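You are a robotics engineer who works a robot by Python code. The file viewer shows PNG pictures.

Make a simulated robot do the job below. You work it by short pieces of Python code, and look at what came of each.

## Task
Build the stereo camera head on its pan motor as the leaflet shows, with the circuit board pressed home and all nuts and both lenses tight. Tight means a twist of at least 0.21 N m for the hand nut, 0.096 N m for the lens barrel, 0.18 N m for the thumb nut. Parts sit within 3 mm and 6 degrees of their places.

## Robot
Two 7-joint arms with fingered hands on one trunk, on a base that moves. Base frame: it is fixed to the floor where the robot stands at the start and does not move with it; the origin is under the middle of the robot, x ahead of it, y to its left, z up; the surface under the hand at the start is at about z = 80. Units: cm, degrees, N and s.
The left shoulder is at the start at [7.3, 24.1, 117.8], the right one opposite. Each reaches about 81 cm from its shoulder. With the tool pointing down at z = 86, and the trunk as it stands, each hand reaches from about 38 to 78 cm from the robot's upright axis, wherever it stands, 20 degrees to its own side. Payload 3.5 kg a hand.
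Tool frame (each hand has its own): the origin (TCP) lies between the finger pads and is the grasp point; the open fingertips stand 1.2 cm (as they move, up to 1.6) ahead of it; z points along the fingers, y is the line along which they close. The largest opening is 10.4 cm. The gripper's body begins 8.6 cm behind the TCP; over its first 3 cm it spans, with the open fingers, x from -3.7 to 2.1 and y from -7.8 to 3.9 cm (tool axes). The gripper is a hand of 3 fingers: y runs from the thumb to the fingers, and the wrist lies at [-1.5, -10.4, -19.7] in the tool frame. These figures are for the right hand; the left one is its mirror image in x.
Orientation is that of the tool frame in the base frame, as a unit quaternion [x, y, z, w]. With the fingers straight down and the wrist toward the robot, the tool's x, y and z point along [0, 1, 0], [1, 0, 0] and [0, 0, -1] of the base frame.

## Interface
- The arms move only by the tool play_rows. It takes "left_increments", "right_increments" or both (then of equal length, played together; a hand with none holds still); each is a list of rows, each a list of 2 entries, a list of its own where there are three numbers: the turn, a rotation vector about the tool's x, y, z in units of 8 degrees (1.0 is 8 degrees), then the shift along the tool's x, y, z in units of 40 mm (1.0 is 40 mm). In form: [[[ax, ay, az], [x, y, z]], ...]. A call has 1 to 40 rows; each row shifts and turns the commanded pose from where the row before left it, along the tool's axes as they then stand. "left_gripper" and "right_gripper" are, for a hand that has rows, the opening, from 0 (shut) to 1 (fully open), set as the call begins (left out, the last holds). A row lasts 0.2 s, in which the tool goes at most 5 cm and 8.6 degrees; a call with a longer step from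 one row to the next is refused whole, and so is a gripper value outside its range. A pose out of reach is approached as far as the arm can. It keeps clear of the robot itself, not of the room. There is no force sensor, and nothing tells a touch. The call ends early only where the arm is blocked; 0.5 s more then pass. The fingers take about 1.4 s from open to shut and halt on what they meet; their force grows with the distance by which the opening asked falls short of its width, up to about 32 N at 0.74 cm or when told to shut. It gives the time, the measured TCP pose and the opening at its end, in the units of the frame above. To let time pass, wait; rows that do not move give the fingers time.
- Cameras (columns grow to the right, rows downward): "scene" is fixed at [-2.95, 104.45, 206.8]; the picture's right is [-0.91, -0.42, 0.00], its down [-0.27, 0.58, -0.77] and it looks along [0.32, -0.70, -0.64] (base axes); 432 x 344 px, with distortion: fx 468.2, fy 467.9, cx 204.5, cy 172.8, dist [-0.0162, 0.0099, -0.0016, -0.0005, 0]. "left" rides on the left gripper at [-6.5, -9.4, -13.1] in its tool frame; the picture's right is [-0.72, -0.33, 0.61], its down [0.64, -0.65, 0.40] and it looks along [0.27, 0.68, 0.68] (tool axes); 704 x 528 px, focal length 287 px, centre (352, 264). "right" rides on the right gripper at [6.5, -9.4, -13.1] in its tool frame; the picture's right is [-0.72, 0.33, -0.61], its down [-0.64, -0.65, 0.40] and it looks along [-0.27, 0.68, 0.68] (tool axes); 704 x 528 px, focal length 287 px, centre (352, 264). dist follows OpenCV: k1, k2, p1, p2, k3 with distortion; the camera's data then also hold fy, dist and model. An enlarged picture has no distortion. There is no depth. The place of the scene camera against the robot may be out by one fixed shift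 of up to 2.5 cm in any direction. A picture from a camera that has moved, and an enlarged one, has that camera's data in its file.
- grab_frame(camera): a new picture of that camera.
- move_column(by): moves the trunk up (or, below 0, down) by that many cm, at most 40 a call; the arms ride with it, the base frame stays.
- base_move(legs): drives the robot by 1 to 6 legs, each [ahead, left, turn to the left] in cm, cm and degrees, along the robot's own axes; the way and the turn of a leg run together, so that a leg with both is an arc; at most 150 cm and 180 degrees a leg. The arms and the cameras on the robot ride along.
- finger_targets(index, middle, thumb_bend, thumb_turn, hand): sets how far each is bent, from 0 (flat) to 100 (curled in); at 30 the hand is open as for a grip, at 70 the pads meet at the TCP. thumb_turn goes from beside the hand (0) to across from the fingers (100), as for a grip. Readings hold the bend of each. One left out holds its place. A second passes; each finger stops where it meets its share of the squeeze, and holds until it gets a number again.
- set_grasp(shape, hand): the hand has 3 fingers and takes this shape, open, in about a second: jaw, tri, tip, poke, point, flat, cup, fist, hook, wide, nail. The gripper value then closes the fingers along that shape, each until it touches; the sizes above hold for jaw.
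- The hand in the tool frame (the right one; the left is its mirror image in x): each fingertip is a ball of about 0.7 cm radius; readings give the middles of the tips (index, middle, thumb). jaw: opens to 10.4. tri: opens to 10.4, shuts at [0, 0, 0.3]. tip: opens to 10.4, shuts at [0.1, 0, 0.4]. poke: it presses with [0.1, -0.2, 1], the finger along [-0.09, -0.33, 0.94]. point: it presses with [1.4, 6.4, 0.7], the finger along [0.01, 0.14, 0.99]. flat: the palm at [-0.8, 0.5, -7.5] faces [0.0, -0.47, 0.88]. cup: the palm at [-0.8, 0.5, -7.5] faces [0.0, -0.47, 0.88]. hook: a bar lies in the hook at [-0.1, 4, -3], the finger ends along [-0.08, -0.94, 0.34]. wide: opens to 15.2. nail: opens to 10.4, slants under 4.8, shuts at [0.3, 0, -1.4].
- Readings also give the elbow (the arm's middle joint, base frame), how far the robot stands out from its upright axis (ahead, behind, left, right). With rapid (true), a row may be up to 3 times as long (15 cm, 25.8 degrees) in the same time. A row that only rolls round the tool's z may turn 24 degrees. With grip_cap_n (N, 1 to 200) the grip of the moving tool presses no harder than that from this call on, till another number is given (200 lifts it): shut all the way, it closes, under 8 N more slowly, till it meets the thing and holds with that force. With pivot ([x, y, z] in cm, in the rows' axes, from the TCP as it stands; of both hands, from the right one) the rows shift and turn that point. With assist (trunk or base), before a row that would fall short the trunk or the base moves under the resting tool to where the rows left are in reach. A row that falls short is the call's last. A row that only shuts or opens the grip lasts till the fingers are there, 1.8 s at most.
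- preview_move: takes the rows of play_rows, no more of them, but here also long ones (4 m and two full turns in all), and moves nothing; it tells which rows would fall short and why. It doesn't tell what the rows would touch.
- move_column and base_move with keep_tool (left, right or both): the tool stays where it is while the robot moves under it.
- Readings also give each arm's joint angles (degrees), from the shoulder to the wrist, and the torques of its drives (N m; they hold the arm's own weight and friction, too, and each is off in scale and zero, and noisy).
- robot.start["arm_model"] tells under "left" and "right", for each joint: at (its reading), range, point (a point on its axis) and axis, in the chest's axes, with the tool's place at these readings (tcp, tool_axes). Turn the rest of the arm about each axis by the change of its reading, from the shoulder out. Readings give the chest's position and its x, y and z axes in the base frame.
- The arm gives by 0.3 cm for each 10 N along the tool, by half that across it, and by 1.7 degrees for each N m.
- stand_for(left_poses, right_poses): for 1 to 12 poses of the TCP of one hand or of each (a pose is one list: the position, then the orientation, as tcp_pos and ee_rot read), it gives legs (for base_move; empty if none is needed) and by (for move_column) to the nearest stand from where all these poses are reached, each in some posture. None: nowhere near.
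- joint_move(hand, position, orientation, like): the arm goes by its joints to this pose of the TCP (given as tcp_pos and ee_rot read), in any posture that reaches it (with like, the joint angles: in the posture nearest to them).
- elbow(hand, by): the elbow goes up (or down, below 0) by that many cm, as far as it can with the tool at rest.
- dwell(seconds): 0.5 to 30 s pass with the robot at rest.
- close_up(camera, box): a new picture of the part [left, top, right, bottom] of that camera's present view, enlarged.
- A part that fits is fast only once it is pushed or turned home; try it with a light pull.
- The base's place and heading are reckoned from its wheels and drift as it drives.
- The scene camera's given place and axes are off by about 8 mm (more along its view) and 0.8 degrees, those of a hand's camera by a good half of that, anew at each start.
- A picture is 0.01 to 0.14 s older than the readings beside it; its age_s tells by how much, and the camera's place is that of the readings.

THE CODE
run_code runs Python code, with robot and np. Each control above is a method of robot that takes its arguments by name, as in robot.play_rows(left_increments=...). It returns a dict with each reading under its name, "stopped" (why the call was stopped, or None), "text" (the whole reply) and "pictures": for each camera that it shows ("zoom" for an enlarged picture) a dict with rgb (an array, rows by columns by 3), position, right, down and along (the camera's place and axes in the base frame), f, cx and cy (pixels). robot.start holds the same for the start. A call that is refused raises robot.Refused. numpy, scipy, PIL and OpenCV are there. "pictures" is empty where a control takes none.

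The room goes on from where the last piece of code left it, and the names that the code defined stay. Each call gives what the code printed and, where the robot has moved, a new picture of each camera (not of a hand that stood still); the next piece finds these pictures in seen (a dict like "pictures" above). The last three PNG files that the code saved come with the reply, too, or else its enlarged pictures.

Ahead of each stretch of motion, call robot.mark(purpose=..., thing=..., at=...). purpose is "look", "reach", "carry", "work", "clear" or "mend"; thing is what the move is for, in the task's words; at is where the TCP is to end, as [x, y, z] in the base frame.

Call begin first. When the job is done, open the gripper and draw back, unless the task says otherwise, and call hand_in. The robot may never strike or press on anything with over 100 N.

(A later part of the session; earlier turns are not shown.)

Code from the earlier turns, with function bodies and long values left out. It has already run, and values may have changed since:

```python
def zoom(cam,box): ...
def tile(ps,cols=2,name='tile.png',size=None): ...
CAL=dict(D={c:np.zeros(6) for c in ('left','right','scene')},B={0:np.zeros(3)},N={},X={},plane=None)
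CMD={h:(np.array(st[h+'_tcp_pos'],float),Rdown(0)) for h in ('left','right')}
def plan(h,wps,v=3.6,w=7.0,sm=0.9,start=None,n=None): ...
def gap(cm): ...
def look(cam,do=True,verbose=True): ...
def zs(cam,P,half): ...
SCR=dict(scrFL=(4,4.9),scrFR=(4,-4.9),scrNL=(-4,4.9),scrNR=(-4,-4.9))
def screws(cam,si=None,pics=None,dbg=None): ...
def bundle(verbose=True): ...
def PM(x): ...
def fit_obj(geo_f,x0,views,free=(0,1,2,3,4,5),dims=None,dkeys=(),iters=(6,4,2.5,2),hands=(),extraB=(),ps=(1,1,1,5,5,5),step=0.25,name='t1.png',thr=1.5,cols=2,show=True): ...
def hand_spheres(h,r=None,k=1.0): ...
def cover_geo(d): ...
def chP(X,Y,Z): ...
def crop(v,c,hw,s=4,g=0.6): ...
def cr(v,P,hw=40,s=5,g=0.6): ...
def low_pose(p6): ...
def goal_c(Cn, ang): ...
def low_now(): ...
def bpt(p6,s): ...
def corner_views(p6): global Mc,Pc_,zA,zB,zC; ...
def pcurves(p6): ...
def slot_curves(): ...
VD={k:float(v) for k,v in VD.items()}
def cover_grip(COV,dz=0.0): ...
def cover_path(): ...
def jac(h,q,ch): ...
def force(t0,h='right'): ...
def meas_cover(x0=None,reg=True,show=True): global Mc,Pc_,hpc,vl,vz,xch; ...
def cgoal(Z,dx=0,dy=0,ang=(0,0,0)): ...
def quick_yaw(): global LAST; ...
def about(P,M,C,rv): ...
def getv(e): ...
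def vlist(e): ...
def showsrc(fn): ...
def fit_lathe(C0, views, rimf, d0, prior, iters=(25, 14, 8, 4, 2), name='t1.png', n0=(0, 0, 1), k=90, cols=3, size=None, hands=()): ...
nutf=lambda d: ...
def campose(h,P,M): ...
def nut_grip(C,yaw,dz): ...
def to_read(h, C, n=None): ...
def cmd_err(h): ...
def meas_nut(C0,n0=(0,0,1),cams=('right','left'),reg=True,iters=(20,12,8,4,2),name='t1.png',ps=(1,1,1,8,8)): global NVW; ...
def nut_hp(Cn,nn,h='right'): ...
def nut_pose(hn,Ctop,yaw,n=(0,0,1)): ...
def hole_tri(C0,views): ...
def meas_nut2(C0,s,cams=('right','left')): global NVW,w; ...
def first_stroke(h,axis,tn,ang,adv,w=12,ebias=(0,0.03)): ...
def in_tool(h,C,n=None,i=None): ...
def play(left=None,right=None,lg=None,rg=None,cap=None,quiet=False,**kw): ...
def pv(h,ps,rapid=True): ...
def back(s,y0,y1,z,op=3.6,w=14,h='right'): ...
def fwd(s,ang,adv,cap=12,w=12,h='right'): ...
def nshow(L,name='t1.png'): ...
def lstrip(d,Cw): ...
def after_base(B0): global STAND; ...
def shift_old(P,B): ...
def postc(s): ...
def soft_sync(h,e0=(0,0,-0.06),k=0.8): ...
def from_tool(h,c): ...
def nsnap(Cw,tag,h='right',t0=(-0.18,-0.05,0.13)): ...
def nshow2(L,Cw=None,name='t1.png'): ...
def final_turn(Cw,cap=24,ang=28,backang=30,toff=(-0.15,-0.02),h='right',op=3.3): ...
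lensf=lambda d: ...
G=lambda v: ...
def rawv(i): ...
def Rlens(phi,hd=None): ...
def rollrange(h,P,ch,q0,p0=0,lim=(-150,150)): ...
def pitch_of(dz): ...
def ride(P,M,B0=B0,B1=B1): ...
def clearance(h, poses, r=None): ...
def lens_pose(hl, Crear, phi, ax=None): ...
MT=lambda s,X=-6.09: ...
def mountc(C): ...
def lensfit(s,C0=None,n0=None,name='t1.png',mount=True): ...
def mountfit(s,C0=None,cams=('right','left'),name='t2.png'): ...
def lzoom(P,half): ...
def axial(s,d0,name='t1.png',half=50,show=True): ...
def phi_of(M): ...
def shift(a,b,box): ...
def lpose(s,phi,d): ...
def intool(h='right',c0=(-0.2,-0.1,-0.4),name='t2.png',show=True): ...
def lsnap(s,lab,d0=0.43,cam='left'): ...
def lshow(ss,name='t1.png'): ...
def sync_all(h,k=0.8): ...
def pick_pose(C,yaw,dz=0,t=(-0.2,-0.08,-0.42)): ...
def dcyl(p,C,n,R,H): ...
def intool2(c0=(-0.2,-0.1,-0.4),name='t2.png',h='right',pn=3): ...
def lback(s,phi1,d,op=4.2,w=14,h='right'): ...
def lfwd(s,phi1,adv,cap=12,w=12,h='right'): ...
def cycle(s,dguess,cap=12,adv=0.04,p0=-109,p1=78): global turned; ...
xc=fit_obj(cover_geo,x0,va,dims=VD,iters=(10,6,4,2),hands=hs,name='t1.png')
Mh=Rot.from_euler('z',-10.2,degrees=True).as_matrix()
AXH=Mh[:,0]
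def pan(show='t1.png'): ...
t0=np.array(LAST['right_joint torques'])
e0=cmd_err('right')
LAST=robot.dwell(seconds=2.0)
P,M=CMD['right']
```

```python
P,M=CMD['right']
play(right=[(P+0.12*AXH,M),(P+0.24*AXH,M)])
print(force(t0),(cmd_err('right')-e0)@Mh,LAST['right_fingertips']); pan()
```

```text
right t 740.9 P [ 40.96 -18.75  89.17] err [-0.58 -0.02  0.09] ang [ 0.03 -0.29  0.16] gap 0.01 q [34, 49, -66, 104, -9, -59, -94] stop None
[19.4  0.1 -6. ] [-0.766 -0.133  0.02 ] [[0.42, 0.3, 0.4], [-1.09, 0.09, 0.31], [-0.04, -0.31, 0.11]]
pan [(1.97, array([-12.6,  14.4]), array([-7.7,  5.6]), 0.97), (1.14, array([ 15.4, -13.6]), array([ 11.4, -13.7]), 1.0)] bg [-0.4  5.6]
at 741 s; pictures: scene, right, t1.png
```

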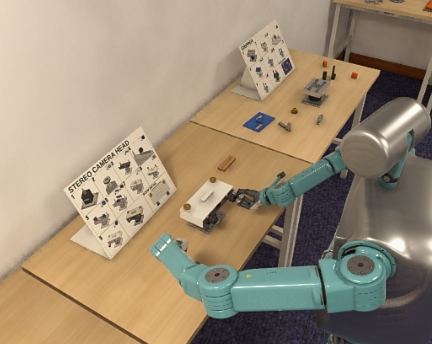

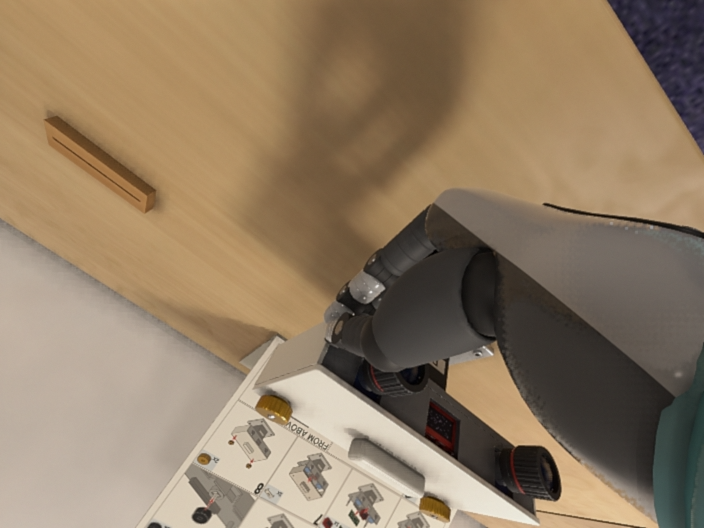

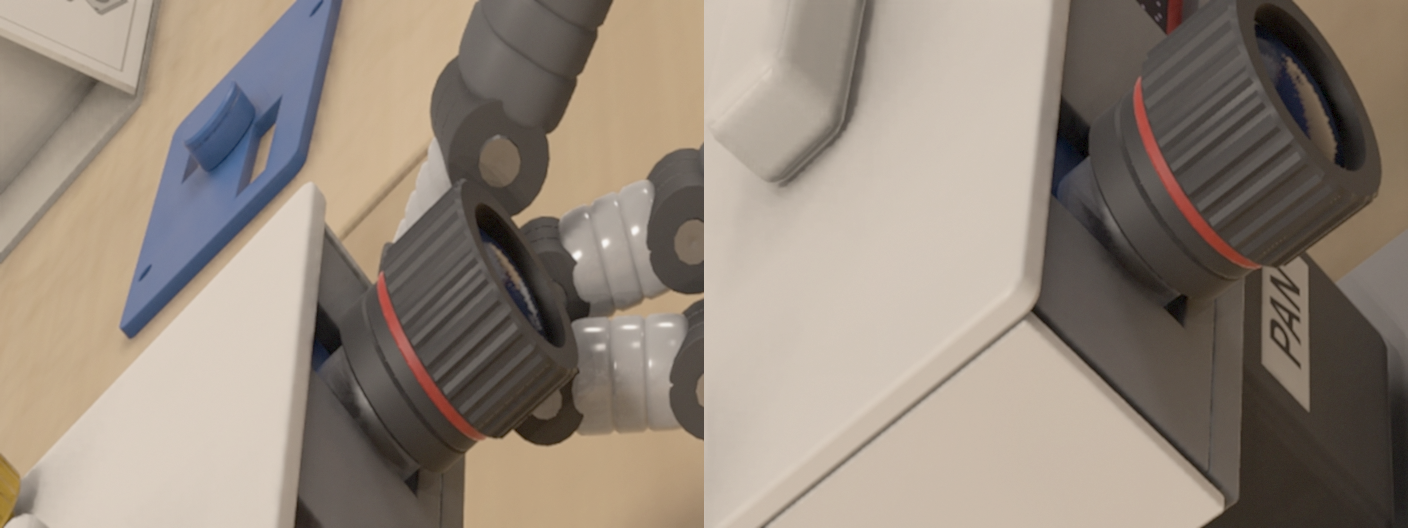

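```python
P,M=CMD['right']
play(right=[(P+0.11*AXH,M),(P+0.22*AXH,M)])
print(force(t0),(cmd_err('right')-e0)@Mh,LAST['right_fingertips']); pan('t2.png')
P,M=CMD['right']
play(right=[(P-0.5*AXH,M),(P-1.1*AXH,M),(P-1.6*AXH,M)])
print(force(t0),(cmd_err('right')-e0)@Mh); pan('t1.png')
```

```text
right t 741.6 P [ 41.08 -18.81  89.12] err [-0.67 -0.05  0.04] ang [-0.01 -0.11  0.22] gap 0.01 q [34, 49, -66, 104, -8, -59, -94] stop None
[20.4  1.8 -6.2] [-0.857 -0.171 -0.03 ] [[0.42, 0.3, 0.4], [-1.09, 0.09, 0.31], [-0.04, -0.31, 0.11]]
pan [(3.44, array([-22.4,  24.6]), array([-7.7,  5.6]), 0.96), (2.41, array([ 30.6, -30.4]), array([ 11.4, -13.7]), 1.0)] bg [-0.6  5.4]
right t 742.6 P [ 40.31 -18.47  89.2 ] err [0.13 0.01 0.12] ang [ 0.15 -0.3   0.28] gap 0.01 q [33, 50, -66, 106, -9, -60, -93] stop None
[ 2.3 -0.5 -1.6] [-0.075  0.028  0.05 ]
pan [(2.37, array([-15.7,  16.6]), array([-7.7,  5.6]), 0.95), (2.02, array([ 23.3, -27.4]), array([ 11.4, -13.7]), 1.0)] bg [0.7 0.4]
at 743 s; pictures: scene, right, t2.png, t1.png
```

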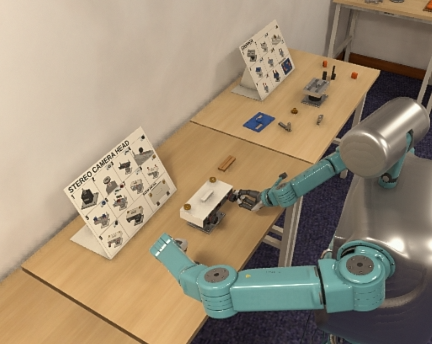

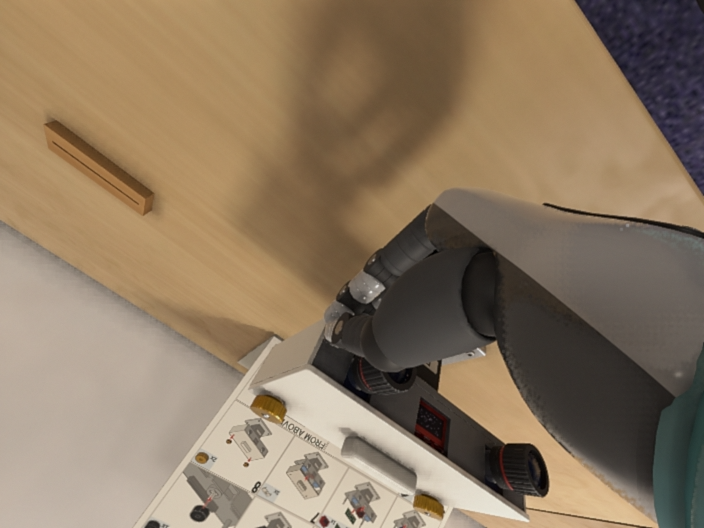

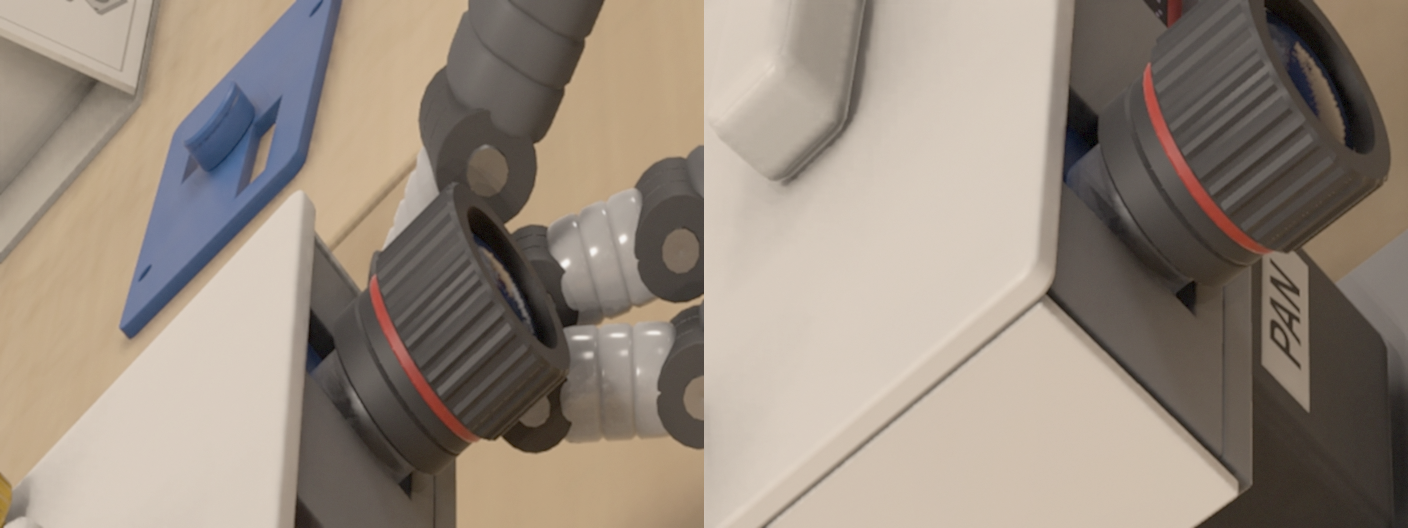

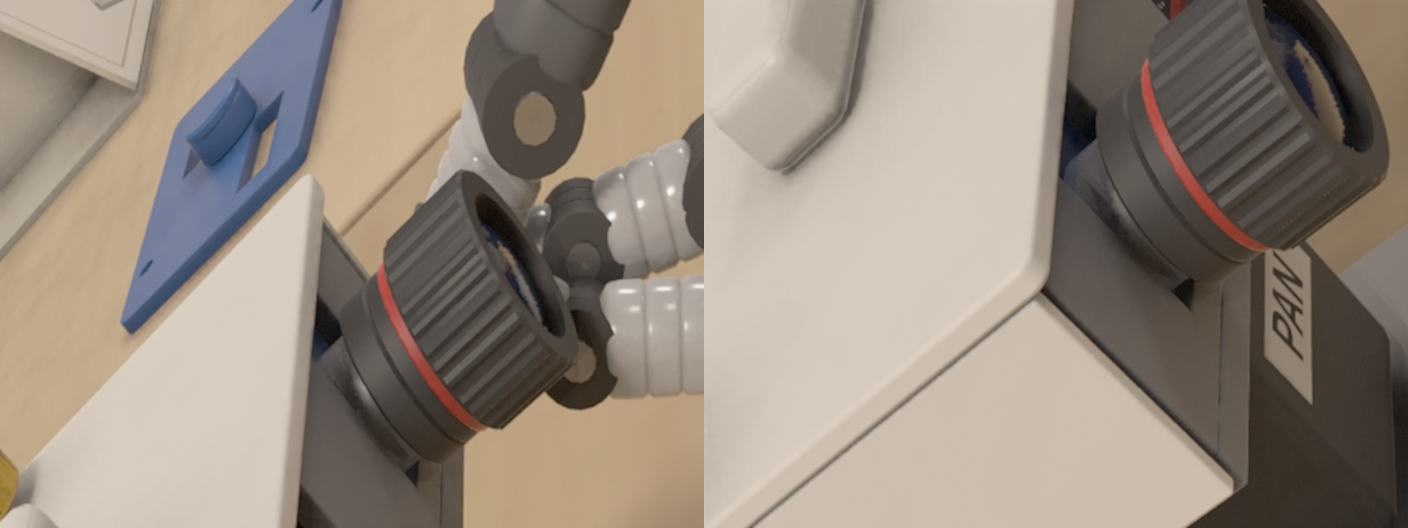

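```python
P,M=CMD['right']; Pe=P-11*AXH+np.array([0,0,3.5]); Me=M
robot.mark(purpose='clear',thing='stereo camera head',at=[float(a_) for a_ in Pe])
ps=plan('right',[(P-4.5*AXH,M,2.0),(Pe,Me,2.5)]); ok,t=pv('right',ps); print(ok,t[:200]); assert ok
play(right=ps,rg=gap(7.0))
for c in ('left','right'):
    look(c,do=False); screws(c)
bundle(False)
hs=hand_spheres('right',k=1.15)
va=[G(zs('right',chP(-4,-2,3),130)),G(zs('left',chP(-1,0,4),130))]
x0=np.array(xc).copy(); x0[5]=-8.0
xc2=fit_obj(cover_geo,x0,va,dims=VD,iters=(10,6,4,2),hands=hs,name='t1.png')
X=CAL['X']; d=(X['scrFL']+X['scrNL']-X['scrFR']-X['scrNR']); print('motor yaw',np.degrees(np.arctan2(d[1],d[0]))-90,'centre',sum(X[k] for k in SCR)/4)
Pv,Mv=PM(xc2)
tile([G(zs('left',Pv+Mv@np.array([2.4,s*8.62,0.4]),44)) for s in (1,-1)]+[G(zs('right',Pv+Mv@np.array([-5,0,-2]),50)),zoom('scene',[160,140,280,236])],2,'t2.png',size=(704,528))
```

```text
True every row is in reach
right fingertips at the last pose, as now bent (base frame): [[29.8, -17.0, 92.4], [29.9, -15.5, 92.6], [29.7, -16.5, 93.1]]
right t 744.5 P [ 29.37 -16.52  92.64] err [0.02 0.01 0.06] ang [ 0.04 -0.18  0.28] gap 6.94 q [23, 58, -70, 130, -18, -76, -88] stop None
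station 213 left 21
station 214 right 72
pose [48.7  -9.3  91.82 -0.06 -0.14 -8.01] {}
motor yaw -7.837228143907524 centre [48.742 -9.395 81.082]
at 745 s; pictures: scene, right, t1.png, t2.png
```

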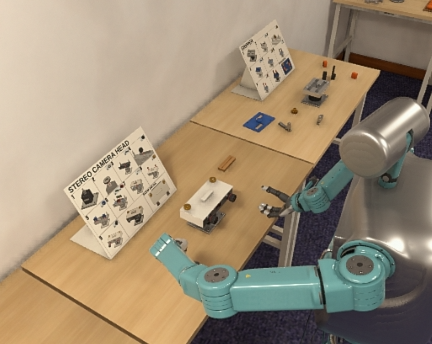

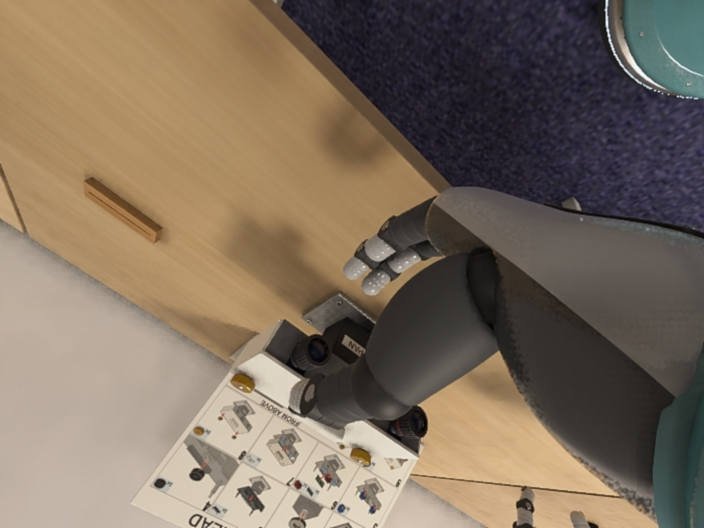

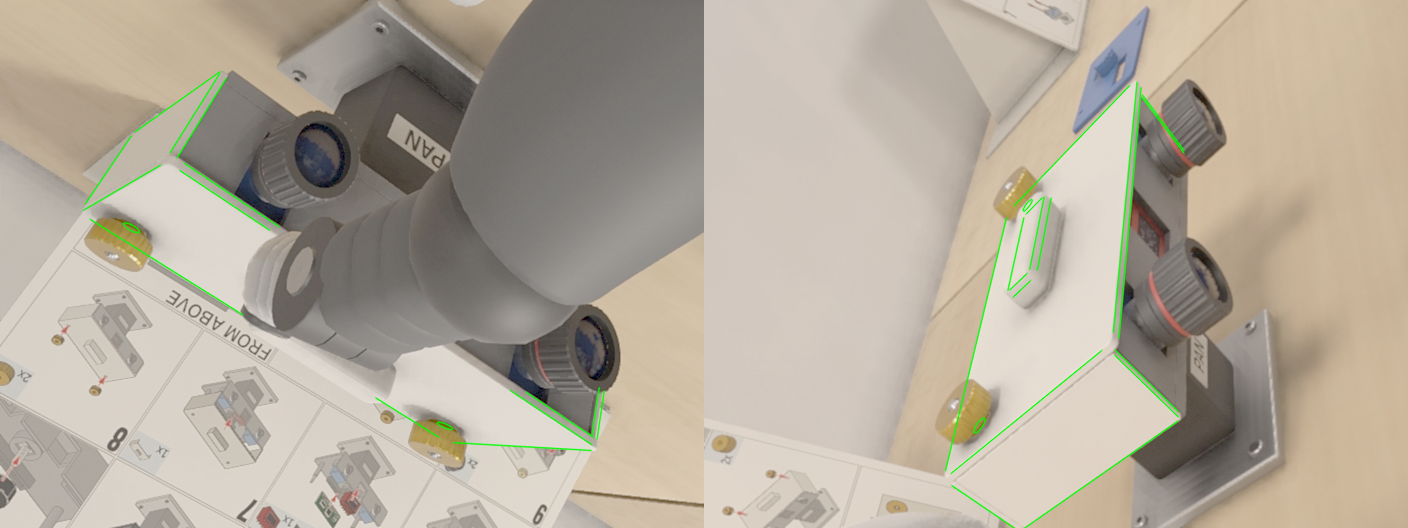

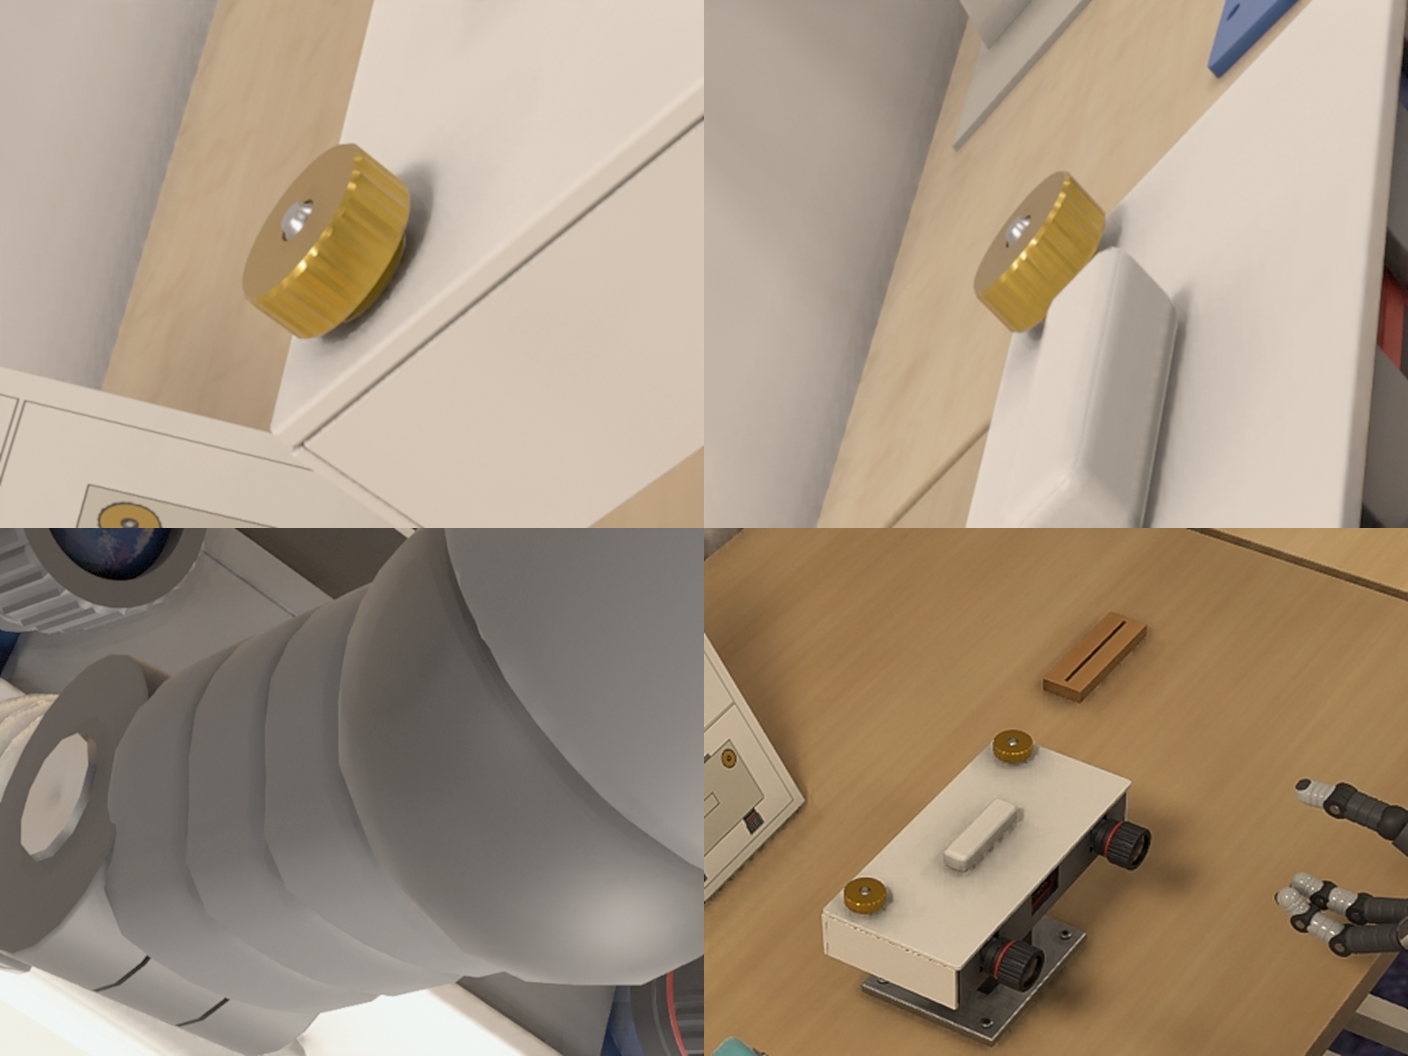

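Request:
hand_in()

```text
Handed in.
```

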